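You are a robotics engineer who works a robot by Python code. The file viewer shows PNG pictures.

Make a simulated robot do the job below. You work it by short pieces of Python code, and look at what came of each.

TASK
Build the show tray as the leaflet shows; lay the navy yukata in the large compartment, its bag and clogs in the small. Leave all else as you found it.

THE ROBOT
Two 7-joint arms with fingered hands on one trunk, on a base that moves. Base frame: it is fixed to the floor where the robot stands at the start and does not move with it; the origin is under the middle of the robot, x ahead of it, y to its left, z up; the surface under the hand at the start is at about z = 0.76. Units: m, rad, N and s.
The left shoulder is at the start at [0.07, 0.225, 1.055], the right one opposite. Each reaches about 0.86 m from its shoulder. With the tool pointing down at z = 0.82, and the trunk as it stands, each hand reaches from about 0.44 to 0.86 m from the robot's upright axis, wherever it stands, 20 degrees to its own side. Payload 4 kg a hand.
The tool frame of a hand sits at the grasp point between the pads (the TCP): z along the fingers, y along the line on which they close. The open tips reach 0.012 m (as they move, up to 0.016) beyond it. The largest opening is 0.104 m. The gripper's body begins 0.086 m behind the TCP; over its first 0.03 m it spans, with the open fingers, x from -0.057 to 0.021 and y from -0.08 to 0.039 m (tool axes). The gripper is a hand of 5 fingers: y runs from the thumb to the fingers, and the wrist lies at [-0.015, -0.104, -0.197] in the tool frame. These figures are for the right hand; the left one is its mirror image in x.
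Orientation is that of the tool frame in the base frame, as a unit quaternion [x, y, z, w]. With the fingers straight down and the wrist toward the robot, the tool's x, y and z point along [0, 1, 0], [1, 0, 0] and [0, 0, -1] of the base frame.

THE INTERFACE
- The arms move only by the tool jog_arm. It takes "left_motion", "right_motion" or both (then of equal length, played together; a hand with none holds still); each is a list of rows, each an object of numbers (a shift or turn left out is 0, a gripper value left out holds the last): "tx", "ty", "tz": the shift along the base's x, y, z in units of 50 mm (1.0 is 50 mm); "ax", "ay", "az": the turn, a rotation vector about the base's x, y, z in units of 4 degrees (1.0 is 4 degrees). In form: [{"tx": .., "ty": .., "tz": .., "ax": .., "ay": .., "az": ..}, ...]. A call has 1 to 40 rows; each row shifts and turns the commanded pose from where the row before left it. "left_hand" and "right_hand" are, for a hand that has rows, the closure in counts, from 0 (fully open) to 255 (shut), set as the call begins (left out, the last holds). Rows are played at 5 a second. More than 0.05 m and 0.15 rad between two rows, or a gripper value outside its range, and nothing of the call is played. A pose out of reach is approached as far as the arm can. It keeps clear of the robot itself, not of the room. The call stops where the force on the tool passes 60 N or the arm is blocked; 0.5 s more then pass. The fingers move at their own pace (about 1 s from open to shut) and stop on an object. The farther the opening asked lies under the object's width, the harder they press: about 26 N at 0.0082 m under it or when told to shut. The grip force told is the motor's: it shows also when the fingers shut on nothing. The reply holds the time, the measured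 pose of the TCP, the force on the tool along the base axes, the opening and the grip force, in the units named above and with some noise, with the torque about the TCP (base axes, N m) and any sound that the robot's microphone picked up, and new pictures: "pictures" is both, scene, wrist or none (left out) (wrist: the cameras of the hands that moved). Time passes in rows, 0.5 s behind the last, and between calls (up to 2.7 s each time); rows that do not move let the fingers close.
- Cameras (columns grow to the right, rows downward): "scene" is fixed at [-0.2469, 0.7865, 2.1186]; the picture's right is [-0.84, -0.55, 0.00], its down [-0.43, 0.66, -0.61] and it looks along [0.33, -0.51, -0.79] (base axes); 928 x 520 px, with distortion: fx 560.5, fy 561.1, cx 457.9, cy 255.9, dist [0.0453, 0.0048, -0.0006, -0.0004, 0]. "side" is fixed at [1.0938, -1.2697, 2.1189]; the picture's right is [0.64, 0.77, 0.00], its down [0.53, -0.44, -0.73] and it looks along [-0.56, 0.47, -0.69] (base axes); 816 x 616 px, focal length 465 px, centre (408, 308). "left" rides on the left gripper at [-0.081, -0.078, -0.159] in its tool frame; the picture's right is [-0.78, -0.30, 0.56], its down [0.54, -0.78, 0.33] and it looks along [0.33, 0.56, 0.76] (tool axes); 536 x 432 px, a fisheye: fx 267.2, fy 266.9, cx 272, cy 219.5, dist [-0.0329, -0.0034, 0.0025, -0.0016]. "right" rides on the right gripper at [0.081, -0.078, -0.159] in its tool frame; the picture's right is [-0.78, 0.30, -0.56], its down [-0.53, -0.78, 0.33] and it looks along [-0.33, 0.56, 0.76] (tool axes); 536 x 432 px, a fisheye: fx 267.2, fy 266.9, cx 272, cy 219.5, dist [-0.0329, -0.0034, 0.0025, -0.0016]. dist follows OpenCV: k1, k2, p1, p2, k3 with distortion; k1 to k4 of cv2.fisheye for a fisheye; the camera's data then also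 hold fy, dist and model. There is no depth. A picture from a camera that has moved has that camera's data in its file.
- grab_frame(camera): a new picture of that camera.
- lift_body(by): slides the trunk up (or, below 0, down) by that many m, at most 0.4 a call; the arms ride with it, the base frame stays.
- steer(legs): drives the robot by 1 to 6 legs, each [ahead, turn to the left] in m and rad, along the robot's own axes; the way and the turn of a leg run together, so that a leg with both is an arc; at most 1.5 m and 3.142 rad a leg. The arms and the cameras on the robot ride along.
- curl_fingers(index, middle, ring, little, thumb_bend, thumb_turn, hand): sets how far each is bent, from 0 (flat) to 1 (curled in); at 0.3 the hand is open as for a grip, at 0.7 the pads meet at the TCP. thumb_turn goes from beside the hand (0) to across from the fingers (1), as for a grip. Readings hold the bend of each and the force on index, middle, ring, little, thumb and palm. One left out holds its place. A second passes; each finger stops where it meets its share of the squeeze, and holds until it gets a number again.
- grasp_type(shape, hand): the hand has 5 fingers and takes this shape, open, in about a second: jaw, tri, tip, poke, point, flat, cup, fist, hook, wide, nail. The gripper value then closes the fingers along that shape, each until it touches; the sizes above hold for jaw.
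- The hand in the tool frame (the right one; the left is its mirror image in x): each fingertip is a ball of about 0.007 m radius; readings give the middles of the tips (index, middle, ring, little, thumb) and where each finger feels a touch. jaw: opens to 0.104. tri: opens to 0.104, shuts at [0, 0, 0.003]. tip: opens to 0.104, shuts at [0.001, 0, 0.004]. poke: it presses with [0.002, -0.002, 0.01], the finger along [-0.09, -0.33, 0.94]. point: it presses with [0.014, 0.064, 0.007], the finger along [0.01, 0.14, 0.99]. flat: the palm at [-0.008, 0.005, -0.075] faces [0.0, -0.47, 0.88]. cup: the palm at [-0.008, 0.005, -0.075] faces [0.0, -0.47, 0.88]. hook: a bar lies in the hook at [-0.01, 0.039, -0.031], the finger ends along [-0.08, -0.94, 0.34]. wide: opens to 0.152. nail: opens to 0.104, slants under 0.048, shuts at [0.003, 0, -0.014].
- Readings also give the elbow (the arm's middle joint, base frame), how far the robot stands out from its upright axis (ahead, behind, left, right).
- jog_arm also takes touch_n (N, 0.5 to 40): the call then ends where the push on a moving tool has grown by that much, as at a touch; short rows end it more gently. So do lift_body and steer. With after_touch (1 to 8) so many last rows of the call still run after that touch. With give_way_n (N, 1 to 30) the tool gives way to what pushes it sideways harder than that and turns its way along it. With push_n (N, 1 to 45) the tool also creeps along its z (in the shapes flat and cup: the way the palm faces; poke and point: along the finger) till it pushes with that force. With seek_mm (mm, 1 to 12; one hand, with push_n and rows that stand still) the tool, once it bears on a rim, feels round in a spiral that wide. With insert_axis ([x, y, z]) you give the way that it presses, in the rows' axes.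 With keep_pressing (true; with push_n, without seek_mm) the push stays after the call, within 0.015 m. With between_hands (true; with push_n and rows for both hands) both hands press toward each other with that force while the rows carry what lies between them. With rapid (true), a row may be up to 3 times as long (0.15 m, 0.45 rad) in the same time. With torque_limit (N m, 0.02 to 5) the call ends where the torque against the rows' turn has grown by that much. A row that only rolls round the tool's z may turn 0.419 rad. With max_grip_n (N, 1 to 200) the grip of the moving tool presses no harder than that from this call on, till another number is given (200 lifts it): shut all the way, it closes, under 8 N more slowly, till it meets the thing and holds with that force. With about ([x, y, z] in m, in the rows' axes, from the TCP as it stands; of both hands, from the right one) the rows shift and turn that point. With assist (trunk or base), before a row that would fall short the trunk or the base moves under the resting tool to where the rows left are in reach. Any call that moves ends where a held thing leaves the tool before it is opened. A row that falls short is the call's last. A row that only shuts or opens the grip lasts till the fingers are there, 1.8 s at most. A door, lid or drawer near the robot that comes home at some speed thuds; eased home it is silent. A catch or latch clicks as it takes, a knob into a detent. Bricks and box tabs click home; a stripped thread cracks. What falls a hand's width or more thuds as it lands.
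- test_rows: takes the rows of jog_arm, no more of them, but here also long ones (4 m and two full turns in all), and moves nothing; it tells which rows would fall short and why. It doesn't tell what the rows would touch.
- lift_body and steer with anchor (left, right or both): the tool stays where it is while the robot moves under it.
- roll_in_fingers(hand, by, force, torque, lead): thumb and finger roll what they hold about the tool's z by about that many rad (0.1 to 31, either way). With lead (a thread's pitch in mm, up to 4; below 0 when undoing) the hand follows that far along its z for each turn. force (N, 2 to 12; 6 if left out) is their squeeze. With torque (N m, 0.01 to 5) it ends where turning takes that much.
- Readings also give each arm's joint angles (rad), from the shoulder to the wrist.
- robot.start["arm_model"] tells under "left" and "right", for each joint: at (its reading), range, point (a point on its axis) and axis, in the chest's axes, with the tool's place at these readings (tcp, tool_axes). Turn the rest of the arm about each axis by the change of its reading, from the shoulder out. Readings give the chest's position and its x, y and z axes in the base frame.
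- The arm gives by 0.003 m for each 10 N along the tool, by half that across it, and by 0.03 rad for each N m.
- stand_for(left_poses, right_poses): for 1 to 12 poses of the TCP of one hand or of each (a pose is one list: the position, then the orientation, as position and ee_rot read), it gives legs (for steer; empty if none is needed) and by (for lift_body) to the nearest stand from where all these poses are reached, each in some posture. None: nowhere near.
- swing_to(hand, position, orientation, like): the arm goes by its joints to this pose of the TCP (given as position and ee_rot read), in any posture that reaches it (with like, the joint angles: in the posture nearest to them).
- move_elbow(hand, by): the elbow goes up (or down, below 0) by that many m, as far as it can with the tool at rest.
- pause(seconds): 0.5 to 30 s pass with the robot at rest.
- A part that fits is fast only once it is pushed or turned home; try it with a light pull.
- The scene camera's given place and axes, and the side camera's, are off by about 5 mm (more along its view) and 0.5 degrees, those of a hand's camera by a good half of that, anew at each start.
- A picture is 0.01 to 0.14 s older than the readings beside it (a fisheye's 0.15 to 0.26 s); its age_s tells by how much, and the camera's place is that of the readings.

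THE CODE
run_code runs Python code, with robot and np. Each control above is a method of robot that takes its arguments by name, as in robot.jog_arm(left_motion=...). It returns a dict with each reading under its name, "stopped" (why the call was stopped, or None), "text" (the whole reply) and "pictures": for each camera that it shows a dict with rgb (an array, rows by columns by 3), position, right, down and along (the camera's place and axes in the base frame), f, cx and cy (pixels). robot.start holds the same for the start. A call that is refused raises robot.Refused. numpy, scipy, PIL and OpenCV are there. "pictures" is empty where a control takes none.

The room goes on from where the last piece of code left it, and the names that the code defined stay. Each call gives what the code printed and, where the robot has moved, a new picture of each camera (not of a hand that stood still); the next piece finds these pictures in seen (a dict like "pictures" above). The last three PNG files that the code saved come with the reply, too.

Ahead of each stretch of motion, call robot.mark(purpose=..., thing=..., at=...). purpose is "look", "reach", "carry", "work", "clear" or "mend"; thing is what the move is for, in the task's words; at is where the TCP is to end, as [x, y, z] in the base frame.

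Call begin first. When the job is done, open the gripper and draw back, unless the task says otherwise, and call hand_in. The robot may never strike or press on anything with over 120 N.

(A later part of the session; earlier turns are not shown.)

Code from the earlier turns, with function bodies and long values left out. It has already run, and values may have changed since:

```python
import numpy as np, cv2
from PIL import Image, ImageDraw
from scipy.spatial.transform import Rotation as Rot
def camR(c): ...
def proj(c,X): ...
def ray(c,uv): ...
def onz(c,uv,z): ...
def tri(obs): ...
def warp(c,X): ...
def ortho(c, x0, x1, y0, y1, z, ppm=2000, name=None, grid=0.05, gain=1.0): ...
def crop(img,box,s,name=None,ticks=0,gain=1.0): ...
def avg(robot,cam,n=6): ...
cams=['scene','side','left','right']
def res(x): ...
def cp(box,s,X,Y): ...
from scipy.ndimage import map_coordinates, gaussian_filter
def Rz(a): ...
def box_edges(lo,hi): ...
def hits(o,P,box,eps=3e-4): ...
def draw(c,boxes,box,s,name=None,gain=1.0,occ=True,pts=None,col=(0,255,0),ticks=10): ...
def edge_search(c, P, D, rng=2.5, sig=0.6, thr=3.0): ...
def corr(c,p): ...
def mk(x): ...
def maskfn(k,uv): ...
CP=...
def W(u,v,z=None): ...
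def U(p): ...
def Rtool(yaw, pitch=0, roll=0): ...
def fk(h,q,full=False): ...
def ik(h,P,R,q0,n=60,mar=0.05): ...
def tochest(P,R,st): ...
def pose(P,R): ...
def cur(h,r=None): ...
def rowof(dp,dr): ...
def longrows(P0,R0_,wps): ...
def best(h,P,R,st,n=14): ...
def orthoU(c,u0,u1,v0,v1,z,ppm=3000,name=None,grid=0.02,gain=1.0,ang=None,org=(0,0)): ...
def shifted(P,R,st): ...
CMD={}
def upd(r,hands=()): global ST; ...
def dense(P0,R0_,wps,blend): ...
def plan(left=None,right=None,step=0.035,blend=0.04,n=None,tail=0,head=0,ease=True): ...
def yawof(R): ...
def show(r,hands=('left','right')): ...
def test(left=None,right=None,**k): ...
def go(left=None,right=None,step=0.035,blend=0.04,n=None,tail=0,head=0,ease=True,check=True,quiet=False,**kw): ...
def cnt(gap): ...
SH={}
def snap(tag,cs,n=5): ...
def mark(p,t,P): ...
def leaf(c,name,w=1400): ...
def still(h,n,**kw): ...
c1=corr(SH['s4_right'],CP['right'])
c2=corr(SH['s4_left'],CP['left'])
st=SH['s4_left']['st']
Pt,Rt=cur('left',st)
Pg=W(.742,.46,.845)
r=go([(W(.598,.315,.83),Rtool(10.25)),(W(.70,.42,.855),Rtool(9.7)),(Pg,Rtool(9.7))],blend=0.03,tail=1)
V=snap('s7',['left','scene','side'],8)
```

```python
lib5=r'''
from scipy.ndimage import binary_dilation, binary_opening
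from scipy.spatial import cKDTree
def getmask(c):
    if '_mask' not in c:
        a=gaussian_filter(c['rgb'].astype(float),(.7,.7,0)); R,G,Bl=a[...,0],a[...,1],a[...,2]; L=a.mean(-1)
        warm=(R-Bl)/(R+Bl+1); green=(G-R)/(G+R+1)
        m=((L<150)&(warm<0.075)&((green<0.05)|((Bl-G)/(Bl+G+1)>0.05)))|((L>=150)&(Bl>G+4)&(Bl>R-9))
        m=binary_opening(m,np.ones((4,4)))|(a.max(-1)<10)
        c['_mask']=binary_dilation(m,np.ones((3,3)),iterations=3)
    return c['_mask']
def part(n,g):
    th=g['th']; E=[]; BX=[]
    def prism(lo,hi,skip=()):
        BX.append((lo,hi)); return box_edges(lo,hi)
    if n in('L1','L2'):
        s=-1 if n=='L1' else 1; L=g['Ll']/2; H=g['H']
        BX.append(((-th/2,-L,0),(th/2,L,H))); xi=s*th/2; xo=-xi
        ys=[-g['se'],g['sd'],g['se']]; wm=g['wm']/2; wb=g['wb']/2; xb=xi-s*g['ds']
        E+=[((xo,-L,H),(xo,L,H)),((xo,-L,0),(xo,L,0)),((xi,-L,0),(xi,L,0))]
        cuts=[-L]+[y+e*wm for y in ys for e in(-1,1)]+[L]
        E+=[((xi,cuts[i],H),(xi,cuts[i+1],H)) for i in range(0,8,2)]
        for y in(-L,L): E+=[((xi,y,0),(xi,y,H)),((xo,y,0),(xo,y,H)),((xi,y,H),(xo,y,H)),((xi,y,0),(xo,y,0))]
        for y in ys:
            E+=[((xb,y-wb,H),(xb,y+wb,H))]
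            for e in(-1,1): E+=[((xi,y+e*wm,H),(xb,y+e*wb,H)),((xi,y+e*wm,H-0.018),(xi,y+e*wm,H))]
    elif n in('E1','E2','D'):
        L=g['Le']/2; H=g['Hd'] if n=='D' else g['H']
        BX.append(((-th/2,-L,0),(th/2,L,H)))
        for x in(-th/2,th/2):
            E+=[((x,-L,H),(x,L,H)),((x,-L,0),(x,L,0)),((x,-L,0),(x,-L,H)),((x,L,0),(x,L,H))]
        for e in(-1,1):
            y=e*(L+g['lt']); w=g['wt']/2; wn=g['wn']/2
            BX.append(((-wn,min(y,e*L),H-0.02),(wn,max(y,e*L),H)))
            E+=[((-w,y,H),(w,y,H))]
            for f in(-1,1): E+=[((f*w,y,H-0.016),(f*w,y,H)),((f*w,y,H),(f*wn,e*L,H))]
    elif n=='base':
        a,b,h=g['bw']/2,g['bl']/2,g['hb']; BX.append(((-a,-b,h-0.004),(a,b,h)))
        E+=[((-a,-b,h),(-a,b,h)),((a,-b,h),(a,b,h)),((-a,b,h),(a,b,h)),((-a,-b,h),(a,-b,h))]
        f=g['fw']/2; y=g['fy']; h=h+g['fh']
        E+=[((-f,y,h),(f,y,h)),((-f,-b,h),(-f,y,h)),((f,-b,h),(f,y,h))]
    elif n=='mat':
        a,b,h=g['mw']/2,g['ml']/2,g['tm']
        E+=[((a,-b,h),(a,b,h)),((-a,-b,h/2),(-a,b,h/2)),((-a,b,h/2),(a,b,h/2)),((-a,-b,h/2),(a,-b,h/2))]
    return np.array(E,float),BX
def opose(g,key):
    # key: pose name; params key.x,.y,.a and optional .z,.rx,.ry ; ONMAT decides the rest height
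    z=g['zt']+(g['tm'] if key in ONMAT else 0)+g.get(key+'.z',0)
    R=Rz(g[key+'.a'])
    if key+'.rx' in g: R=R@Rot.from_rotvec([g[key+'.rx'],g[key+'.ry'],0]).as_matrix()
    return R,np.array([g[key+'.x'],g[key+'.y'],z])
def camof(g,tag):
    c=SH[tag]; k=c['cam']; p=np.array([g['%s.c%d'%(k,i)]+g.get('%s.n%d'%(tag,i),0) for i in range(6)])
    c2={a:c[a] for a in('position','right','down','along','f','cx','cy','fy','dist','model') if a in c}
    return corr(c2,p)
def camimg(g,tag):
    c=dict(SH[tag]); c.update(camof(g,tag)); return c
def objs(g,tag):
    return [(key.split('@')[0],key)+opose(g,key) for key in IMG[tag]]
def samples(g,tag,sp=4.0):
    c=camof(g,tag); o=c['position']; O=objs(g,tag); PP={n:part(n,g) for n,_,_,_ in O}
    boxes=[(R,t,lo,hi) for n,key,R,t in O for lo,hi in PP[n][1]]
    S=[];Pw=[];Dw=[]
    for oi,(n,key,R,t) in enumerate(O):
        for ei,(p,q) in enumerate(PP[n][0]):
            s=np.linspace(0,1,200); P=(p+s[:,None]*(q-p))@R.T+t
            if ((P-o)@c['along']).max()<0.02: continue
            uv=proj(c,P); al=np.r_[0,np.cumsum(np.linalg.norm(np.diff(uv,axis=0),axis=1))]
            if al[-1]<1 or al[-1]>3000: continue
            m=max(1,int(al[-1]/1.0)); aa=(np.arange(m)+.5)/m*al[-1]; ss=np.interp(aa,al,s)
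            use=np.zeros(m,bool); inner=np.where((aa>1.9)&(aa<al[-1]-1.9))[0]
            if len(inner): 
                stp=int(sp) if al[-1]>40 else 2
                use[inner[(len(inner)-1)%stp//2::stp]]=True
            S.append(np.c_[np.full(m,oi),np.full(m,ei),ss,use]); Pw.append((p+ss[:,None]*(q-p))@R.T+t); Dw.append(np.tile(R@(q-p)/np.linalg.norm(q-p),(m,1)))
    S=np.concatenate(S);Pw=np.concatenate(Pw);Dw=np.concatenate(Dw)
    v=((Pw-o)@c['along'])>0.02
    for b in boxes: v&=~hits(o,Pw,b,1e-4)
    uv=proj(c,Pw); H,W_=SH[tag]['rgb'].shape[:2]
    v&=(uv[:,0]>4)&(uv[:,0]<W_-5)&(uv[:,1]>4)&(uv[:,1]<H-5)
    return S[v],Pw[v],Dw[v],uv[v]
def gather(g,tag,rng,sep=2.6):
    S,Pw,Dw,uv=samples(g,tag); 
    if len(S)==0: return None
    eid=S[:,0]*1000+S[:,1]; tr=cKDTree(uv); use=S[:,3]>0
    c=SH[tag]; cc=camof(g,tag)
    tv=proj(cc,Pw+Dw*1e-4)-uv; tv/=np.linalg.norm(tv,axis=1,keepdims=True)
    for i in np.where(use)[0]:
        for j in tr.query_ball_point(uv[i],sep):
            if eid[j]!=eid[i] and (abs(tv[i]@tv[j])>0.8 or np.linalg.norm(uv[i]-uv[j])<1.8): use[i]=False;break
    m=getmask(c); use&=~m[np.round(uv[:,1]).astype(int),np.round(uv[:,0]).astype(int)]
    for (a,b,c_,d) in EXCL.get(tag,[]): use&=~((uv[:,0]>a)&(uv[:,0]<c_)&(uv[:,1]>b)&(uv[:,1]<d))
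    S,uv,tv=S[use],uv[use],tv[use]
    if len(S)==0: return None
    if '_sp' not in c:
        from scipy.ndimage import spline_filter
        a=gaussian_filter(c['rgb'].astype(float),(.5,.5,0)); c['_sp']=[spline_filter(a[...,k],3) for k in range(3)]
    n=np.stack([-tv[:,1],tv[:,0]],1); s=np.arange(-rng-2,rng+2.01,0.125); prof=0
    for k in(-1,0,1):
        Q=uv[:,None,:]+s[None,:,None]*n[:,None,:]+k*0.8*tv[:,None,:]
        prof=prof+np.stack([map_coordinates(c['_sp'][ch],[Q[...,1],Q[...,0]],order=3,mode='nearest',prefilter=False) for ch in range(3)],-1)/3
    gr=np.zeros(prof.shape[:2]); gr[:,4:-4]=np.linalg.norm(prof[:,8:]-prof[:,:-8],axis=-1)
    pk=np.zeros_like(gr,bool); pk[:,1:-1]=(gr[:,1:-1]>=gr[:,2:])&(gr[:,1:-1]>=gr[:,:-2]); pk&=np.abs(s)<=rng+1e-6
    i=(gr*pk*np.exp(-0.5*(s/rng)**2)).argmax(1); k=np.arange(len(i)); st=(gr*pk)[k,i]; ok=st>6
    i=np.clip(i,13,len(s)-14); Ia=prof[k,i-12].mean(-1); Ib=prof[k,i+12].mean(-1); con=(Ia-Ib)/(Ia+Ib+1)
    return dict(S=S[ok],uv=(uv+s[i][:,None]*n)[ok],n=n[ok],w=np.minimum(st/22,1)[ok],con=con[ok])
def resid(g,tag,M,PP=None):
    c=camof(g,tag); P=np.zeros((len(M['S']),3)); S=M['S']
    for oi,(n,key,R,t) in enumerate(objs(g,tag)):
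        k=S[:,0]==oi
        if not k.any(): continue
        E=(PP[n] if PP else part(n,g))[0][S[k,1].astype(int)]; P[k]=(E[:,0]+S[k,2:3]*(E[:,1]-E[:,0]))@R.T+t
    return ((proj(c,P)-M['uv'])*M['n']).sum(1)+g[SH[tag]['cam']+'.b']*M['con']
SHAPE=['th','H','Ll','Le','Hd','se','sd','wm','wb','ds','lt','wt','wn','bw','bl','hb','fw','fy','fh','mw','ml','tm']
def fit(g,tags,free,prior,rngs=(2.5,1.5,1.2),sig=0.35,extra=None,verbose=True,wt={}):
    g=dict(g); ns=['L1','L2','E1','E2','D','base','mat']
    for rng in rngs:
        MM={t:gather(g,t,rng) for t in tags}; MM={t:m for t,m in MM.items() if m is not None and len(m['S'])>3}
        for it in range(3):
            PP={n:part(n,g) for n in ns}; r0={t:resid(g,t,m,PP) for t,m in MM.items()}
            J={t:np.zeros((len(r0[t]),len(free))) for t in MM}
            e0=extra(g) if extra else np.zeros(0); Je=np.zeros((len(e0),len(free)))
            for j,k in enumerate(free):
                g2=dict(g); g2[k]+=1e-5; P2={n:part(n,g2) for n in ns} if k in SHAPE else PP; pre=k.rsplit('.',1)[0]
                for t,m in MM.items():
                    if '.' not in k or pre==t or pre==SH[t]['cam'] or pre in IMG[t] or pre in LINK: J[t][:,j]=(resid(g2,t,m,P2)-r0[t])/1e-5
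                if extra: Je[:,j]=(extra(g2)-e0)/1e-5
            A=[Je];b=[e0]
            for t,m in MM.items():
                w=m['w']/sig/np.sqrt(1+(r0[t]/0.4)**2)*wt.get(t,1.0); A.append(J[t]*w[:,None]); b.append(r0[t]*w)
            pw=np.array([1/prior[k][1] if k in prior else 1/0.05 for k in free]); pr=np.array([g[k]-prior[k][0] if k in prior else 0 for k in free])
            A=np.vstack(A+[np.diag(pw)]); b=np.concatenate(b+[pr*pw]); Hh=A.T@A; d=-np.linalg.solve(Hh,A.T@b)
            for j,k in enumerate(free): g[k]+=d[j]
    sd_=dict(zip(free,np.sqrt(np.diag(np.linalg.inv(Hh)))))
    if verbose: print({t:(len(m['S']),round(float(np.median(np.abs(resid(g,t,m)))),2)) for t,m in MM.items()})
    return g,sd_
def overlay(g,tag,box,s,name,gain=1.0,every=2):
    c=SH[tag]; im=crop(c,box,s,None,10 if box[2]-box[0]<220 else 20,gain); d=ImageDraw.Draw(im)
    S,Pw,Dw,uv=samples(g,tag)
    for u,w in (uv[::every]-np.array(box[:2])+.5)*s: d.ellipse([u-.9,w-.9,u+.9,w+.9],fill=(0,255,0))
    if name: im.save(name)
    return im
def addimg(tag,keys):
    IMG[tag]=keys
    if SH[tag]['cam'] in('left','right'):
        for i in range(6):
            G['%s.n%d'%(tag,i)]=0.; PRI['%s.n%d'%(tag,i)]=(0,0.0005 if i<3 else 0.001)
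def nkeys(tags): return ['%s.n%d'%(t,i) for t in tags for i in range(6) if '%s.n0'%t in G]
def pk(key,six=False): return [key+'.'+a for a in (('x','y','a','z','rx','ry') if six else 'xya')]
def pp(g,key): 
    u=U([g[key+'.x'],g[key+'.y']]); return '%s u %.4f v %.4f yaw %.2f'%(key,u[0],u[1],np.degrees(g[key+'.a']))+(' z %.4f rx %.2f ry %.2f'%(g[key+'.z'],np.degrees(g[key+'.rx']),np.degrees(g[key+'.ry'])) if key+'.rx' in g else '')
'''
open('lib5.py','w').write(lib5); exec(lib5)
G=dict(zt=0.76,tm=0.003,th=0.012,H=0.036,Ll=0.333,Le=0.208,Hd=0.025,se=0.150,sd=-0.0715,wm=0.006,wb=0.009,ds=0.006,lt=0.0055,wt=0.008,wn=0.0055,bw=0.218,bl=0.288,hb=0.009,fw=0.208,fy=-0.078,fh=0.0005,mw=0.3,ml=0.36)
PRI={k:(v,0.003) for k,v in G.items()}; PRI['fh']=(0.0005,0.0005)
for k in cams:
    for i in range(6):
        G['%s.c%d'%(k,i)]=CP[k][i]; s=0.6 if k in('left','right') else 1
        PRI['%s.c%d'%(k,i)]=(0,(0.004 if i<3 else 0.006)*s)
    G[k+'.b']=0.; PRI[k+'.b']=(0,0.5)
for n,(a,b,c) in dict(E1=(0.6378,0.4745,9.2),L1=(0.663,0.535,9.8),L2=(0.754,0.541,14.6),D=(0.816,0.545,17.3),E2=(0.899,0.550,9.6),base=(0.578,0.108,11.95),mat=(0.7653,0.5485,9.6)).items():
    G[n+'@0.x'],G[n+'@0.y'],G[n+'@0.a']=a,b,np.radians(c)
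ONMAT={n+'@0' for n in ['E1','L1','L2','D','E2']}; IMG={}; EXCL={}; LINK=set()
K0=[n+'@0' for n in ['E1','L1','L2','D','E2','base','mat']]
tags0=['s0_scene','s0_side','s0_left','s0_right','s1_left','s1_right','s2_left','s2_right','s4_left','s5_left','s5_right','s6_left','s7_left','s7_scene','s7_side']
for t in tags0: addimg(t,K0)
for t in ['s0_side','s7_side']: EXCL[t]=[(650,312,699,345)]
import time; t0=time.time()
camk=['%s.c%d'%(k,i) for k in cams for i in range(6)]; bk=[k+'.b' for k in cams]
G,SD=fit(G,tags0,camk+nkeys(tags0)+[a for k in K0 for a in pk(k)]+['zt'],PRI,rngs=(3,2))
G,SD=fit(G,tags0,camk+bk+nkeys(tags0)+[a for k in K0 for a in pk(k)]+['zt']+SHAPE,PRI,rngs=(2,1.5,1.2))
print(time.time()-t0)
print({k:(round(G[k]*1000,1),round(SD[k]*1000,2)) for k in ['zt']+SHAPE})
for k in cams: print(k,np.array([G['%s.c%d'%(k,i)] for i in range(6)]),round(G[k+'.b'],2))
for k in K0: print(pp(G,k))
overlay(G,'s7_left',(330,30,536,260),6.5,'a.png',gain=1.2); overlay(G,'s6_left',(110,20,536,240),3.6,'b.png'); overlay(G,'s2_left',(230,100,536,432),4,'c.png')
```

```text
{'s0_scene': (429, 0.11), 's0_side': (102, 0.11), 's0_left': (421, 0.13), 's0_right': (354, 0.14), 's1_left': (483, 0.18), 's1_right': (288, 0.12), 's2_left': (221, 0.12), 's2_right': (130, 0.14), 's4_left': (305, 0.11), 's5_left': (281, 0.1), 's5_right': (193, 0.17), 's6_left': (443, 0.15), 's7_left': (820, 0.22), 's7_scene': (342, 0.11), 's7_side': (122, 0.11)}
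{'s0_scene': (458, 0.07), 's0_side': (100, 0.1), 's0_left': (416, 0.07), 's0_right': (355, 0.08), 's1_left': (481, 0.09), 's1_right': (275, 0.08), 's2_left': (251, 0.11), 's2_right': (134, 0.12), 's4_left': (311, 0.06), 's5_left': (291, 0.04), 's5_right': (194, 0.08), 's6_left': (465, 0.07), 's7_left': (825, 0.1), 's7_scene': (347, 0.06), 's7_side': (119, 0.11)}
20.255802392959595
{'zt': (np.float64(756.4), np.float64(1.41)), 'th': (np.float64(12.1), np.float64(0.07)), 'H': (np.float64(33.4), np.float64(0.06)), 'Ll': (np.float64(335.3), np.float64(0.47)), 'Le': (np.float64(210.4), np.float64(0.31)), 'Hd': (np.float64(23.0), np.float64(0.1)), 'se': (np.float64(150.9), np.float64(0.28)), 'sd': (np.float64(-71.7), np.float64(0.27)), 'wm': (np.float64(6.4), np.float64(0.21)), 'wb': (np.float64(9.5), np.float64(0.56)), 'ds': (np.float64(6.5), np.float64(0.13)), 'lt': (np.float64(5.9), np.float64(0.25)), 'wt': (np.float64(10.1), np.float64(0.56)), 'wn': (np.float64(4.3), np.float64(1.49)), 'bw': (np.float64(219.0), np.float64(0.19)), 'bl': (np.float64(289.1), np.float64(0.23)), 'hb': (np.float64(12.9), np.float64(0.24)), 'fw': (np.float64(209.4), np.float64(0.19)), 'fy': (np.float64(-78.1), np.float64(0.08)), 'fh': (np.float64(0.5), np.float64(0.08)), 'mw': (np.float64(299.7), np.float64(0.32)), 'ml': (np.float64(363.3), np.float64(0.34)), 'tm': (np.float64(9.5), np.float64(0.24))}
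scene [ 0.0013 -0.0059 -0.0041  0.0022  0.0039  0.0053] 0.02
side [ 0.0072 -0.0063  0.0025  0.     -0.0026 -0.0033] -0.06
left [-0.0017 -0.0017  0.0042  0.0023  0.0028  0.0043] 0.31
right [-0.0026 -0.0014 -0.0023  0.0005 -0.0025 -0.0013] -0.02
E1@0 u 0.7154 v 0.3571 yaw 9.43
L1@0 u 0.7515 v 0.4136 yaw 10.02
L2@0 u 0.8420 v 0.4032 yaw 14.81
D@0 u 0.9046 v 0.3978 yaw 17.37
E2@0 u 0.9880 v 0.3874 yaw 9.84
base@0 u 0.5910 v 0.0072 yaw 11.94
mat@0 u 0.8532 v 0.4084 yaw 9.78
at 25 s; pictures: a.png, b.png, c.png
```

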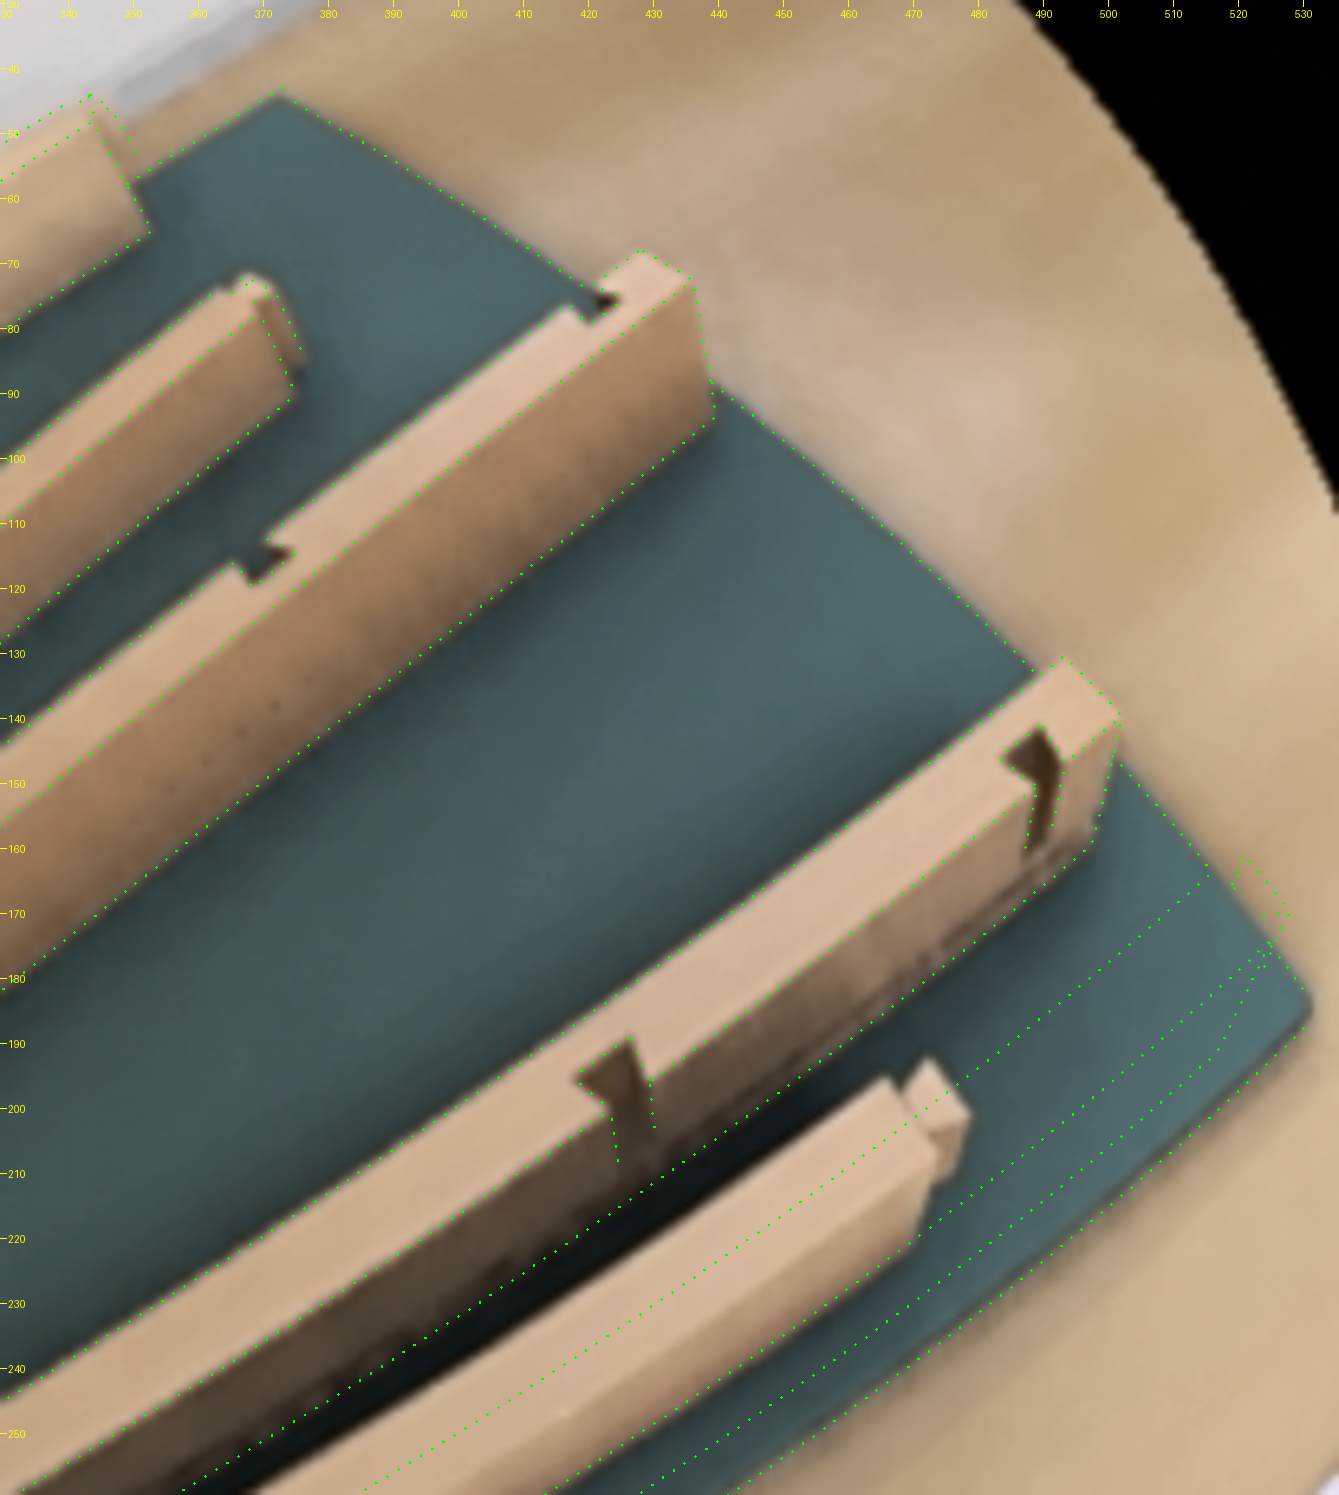

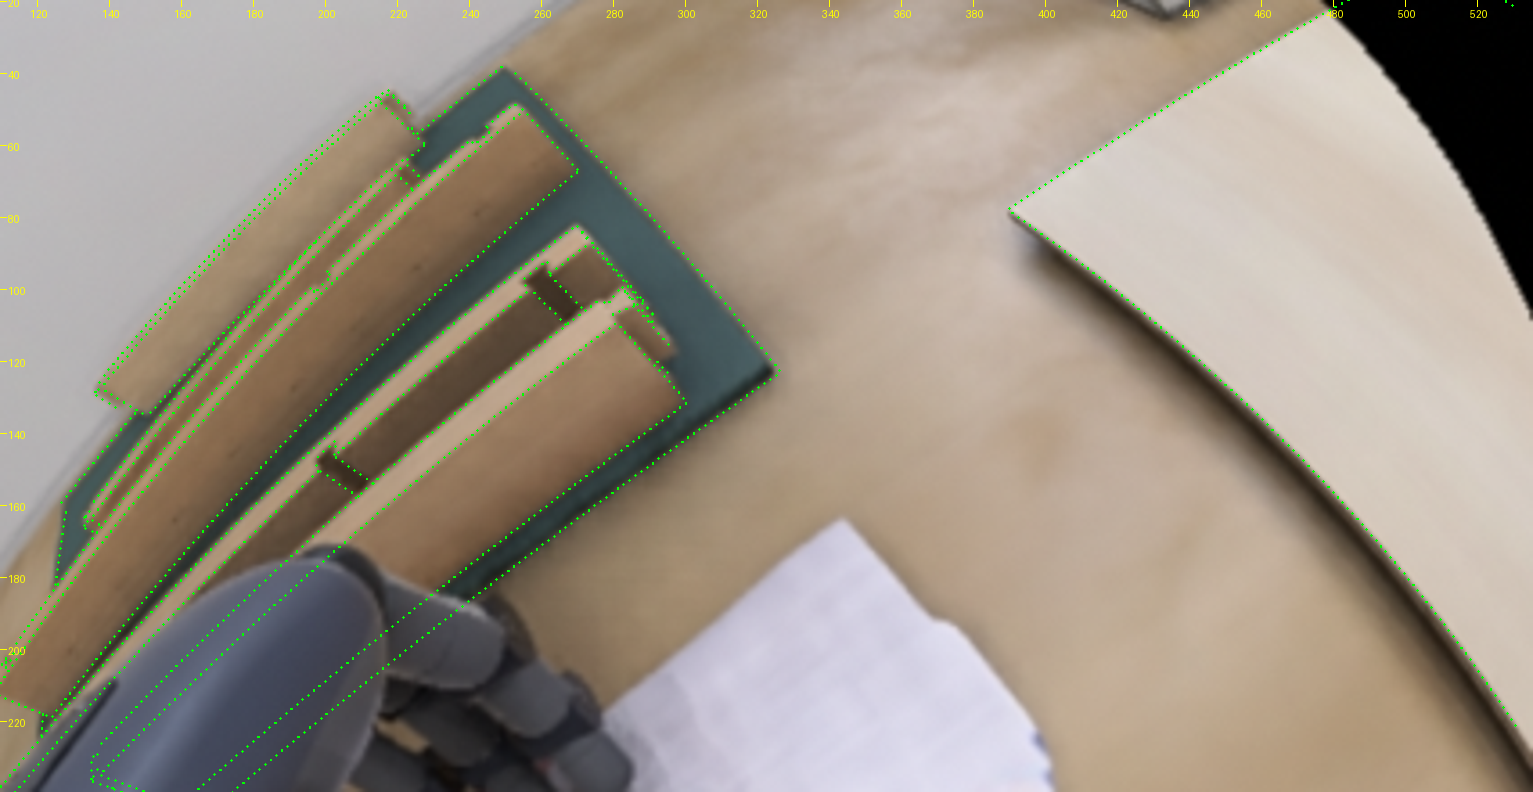

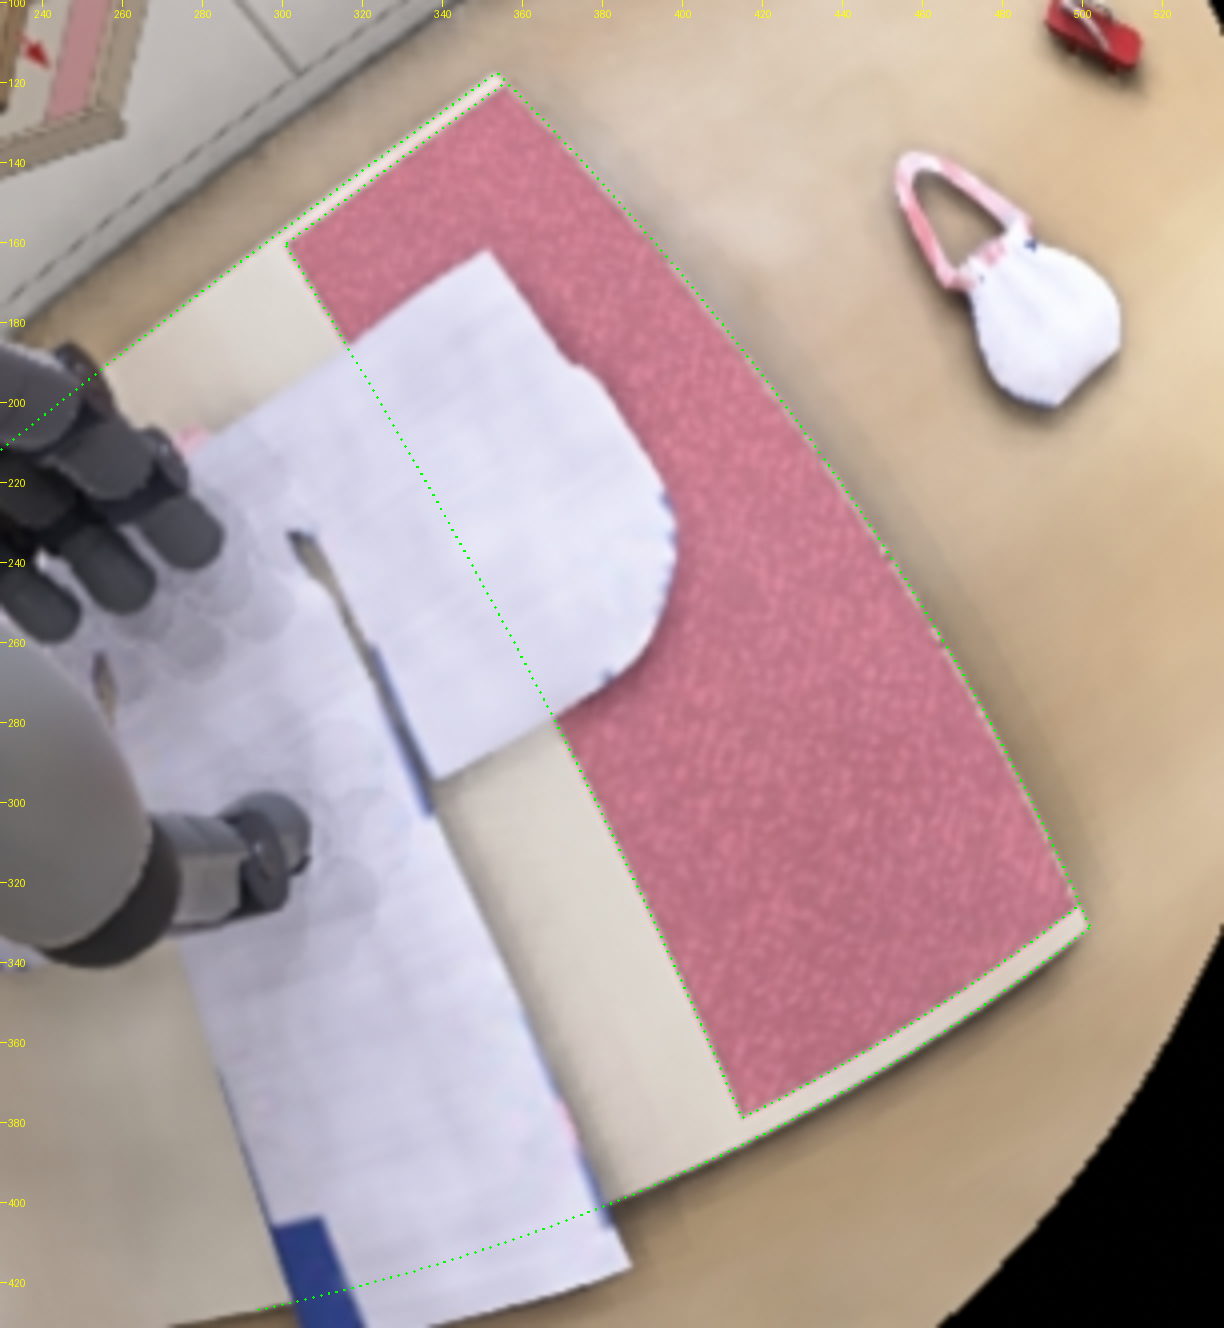

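```python
for k in cams: CP[k]=np.array([G['%s.c%d'%(k,i)] for i in range(6)])
def side_by(ims,name):
    im=Image.new('RGB',(sum(i.width for i in ims),max(i.height for i in ims))); x=0
    for i in ims: im.paste(i,(x,0)); x+=i.width
    im.save(name)
side_by([crop(SH['s5_scene'],(170,280,350,430),5,gain=1.2),crop(SH['s7_scene'],(170,280,350,430),5,gain=1.2)],'a.png')
side_by([overlay(G,'s0_side',(580,260,700,340),7.5,None,1.3),overlay(G,'s7_side',(580,260,700,340),7.5,None,1.3)],'b.png')
overlay(G,'s7_left',(200,100,536,432),4,'c.png',1.2)
```

```text
at 25 s; pictures: a.png, b.png, c.png
```

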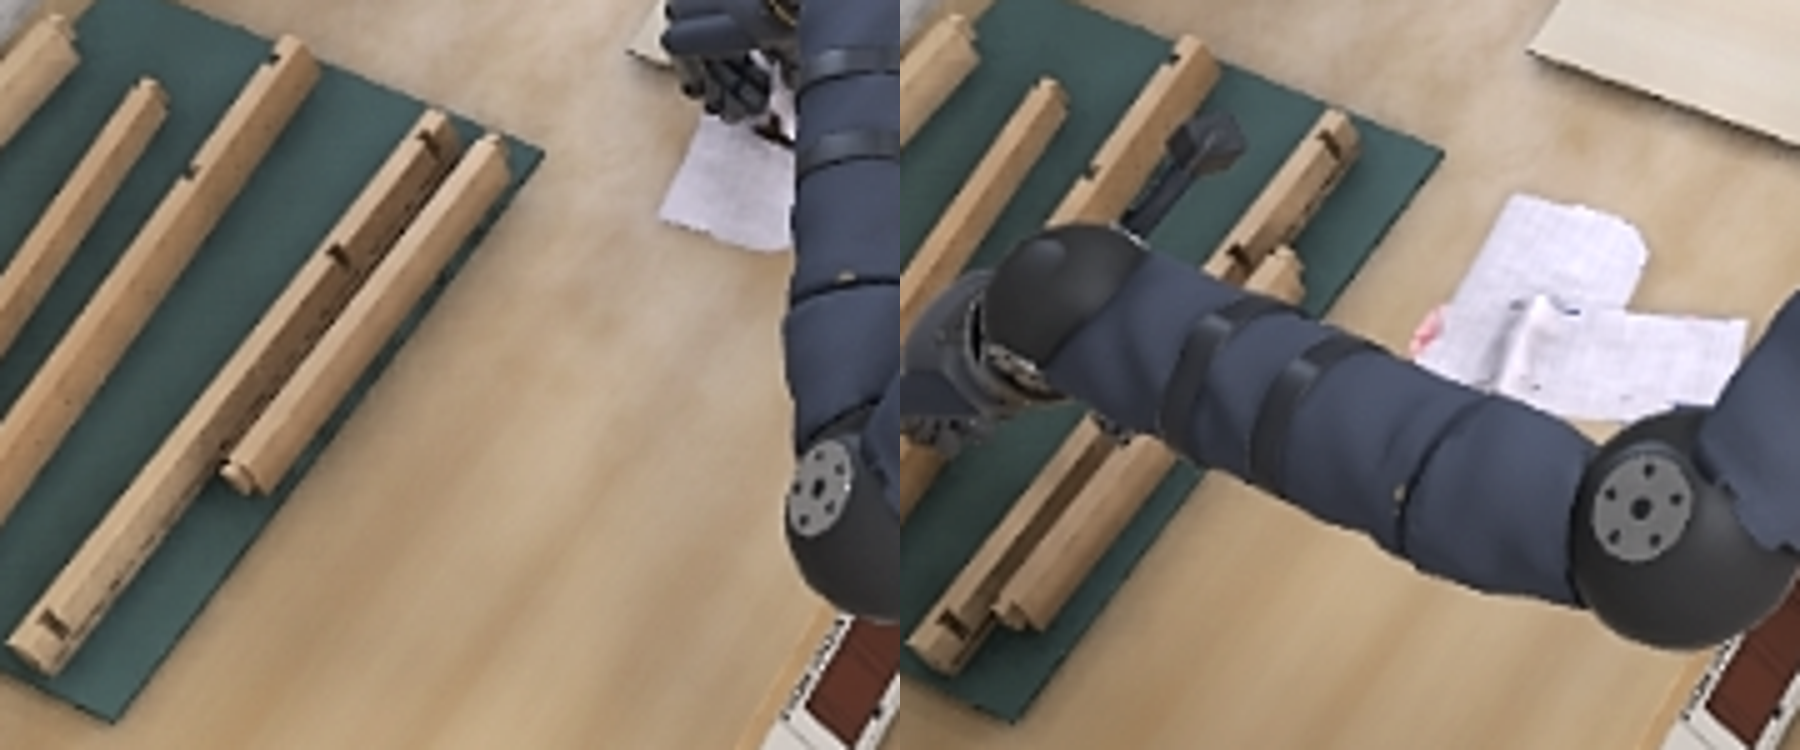

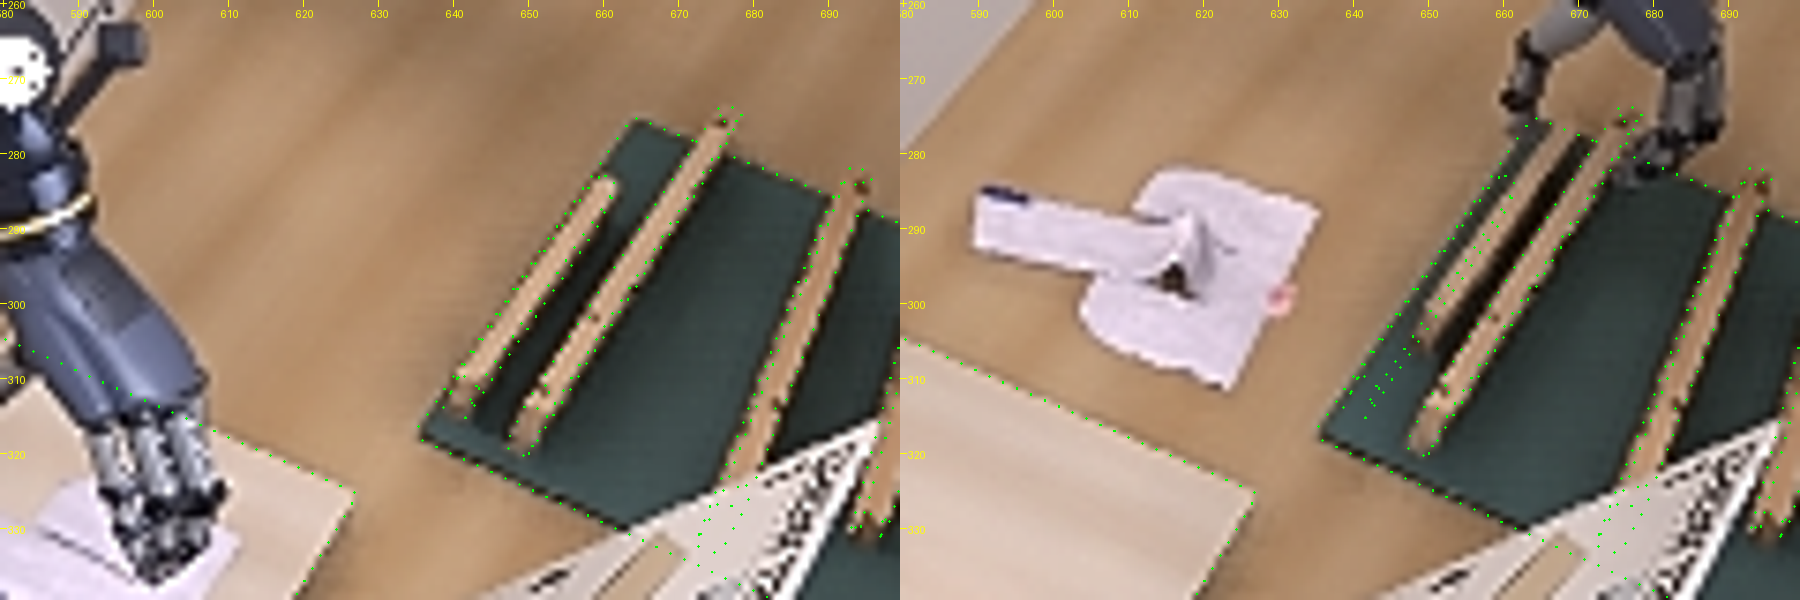

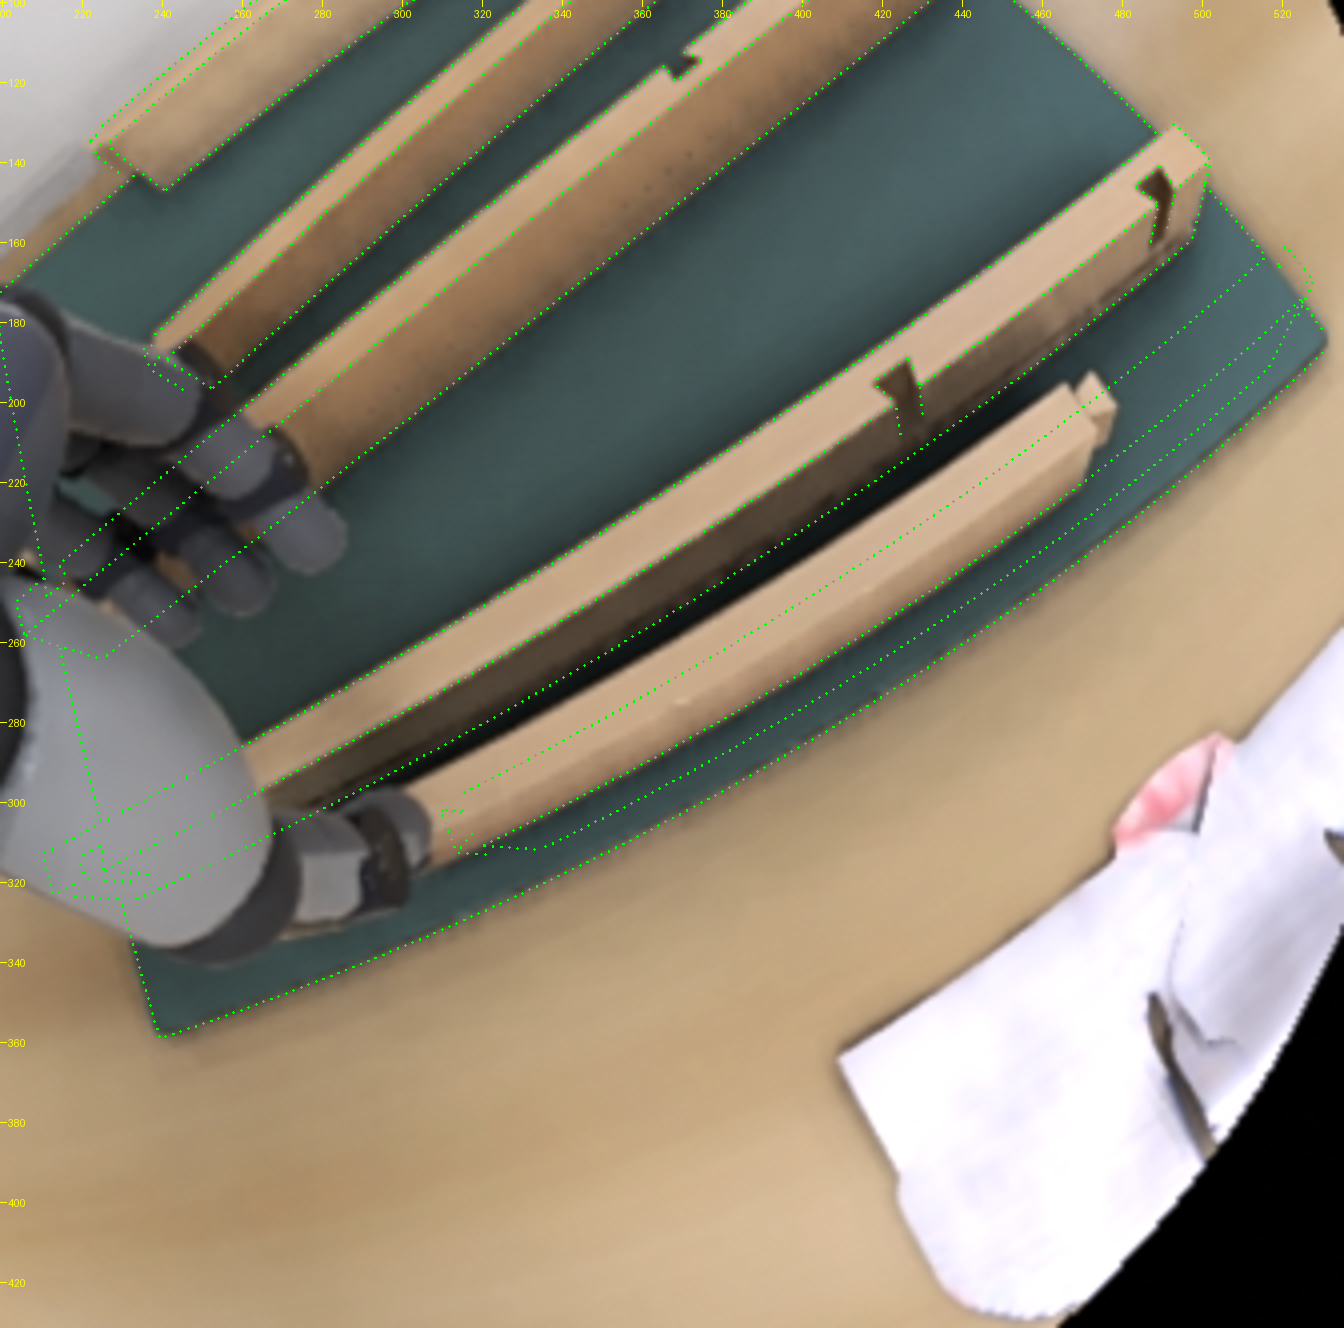

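```python
p=W(0.7215,0.435); G['E1@1.x'],G['E1@1.y'],G['E1@1.a']=p[0],p[1],np.radians(9.6); ONMAT.add('E1@1')
K1=['E1@1']+K0[1:]
for t in ['s7_left','s7_scene','s7_side']: IMG[t]=K1
c=camimg(G,'s7_left'); print(U(onz(c,(475,196.3),0.7993)), U(onz(c,(465,195),0.7993)),U(onz(c,(473.5,206.5),0.7993)))
q=U(onz(c,(469.3,200.8),0.7993)); p=W(q[0]-0.0005,q[1]+0.105); G['E1@1.x'],G['E1@1.y']=p
G,SD=fit(G,['s7_left','s7_scene','s7_side'],pk('E1@1'),PRI,rngs=(5,3,2))
# mat model: near edges show their foot on the bench
lib5=lib5.replace("E+=[((a,-b,h),(a,b,h)),((-a,-b,h/2),(-a,b,h/2)),((-a,b,h/2),(a,b,h/2)),((-a,-b,h/2),(a,-b,h/2))]","BX.append(((-a,-b,0),(a,b,h))); E+=[((a,-b,h),(a,b,h)),((-a,-b,0),(-a,b,0)),((-a,b,0),(a,b,0)),((-a,-b,0),(a,-b,0)),((-a,b,h),(a,b,h)),((-a,-b,h),(a,-b,h))]")
exec(lib5)
G['hb']+=G['zt']-0.7605; G['tm']+=G['zt']-0.7605; G['zt']=0.7605; PRI['zt']=(0.760,0.001)
G,SD=fit(G,tags0,camk+bk+nkeys(tags0)+[a for k in K0+['E1@1'] for a in pk(k)]+['zt']+SHAPE,PRI,rngs=(2,1.5,1.2))
def rep(keys):
    print({k:(float(round(G[k]*1000,1)),float(round(SD.get(k,0)*1000,2))) for k in ['zt']+SHAPE})
    for k in cams: CP[k]=np.array([G['%s.c%d'%(k,i)] for i in range(6)]); print(k,CP[k],round(G[k+'.b'],2))
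    for k in keys: print(pp(G,k))
rep(K0+['E1@1'])
print({t:np.round([G['%s.n%d'%(t,i)]*1000 for i in range(6)],1).tolist() for t in tags0 if t+'.n0' in G})
overlay(G,'s7_left',(330,110,536,300),7,'a.png',gain=1.2)
```

```text
[0.7217 0.3063 0.7993] [0.7278 0.313  0.7993] [0.7159 0.3129 0.7993]
{'s7_left': (940, 0.1), 's7_scene': (366, 0.12), 's7_side': (121, 0.11)}
{'s0_scene': (429, 0.07), 's0_side': (102, 0.09), 's0_left': (417, 0.07), 's0_right': (320, 0.08), 's1_left': (483, 0.09), 's1_right': (251, 0.07), 's2_left': (244, 0.1), 's2_right': (126, 0.1), 's4_left': (301, 0.07), 's5_left': (276, 0.04), 's5_right': (170, 0.09), 's6_left': (474, 0.08), 's7_left': (938, 0.09), 's7_scene': (340, 0.07), 's7_side': (120, 0.09)}
{'zt': (760.2, 0.85), 'th': (12.1, 0.07), 'H': (33.5, 0.06), 'Ll': (336.1, 0.46), 'Le': (210.1, 0.3), 'Hd': (23.0, 0.1), 'se': (151.0, 0.28), 'sd': (-72.0, 0.26), 'wm': (6.1, 0.19), 'wb': (10.1, 0.53), 'ds': (6.5, 0.11), 'lt': (6.9, 0.2), 'wt': (9.2, 0.45), 'wn': (5.7, 0.67), 'bw': (219.1, 0.19), 'bl': (289.4, 0.23), 'hb': (8.2, 0.22), 'fw': (209.5, 0.19), 'fy': (-78.1, 0.08), 'fh': (0.5, 0.08), 'mw': (299.8, 0.32), 'ml': (358.8, 0.36), 'tm': (5.0, 0.16)}
scene [ 0.0024 -0.0025 -0.0022  0.0008  0.0046  0.0043] 0.01
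side [ 0.0048 -0.0019  0.0008 -0.0012 -0.003  -0.0006] 0.02
left [-0.0015 -0.0012  0.0047  0.0025  0.0025  0.0043] 0.28
right [-0.0032 -0.0012 -0.0021  0.0005 -0.0026 -0.001 ] -0.03
E1@0 u 0.7154 v 0.3575 yaw 9.33
L1@0 u 0.7512 v 0.4140 yaw 10.01
L2@0 u 0.8417 v 0.4037 yaw 14.83
D@0 u 0.9044 v 0.3977 yaw 17.42
E2@0 u 0.9878 v 0.3874 yaw 9.82
base@0 u 0.5908 v 0.0074 yaw 11.94
mat@0 u 0.8530 v 0.4078 yaw 9.80
E1@1 u 0.7228 v 0.4178 yaw 9.21
{'s0_left': [-0.2, 1.4, -0.2, 1.0, 0.8, -1.7], 's0_right': [0.2, 1.3, -1.2, 0.4, 1.1, -0.2], 's1_left': [0.3, -0.3, 2.9, 1.9, 0.2, -0.6], 's1_right': [0.0, -1.1, 1.4, 0.6, -1.9, 0.6], 's2_left': [0.2, -0.6, -0.1, 0.0, -0.8, -0.3], 's2_right': [-0.1, 0.1, -0.2, -0.5, 0.5, -0.3], 's4_left': [-0.1, -0.3, -0.3, -0.6, -0.1, 1.3], 's5_left': [0.2, -1.4, -1.0, -2.4, -1.0, 0.2], 's5_right': [-0.3, -0.3, -0.1, -0.4, 0.2, -0.1], 's6_left': [0.6, 1.0, -0.9, 0.9, -0.8, 0.5], 's7_left': [-1.0, 0.1, -0.2, -0.7, 1.9, 0.9]}
at 25 s; pictures: a.png
```

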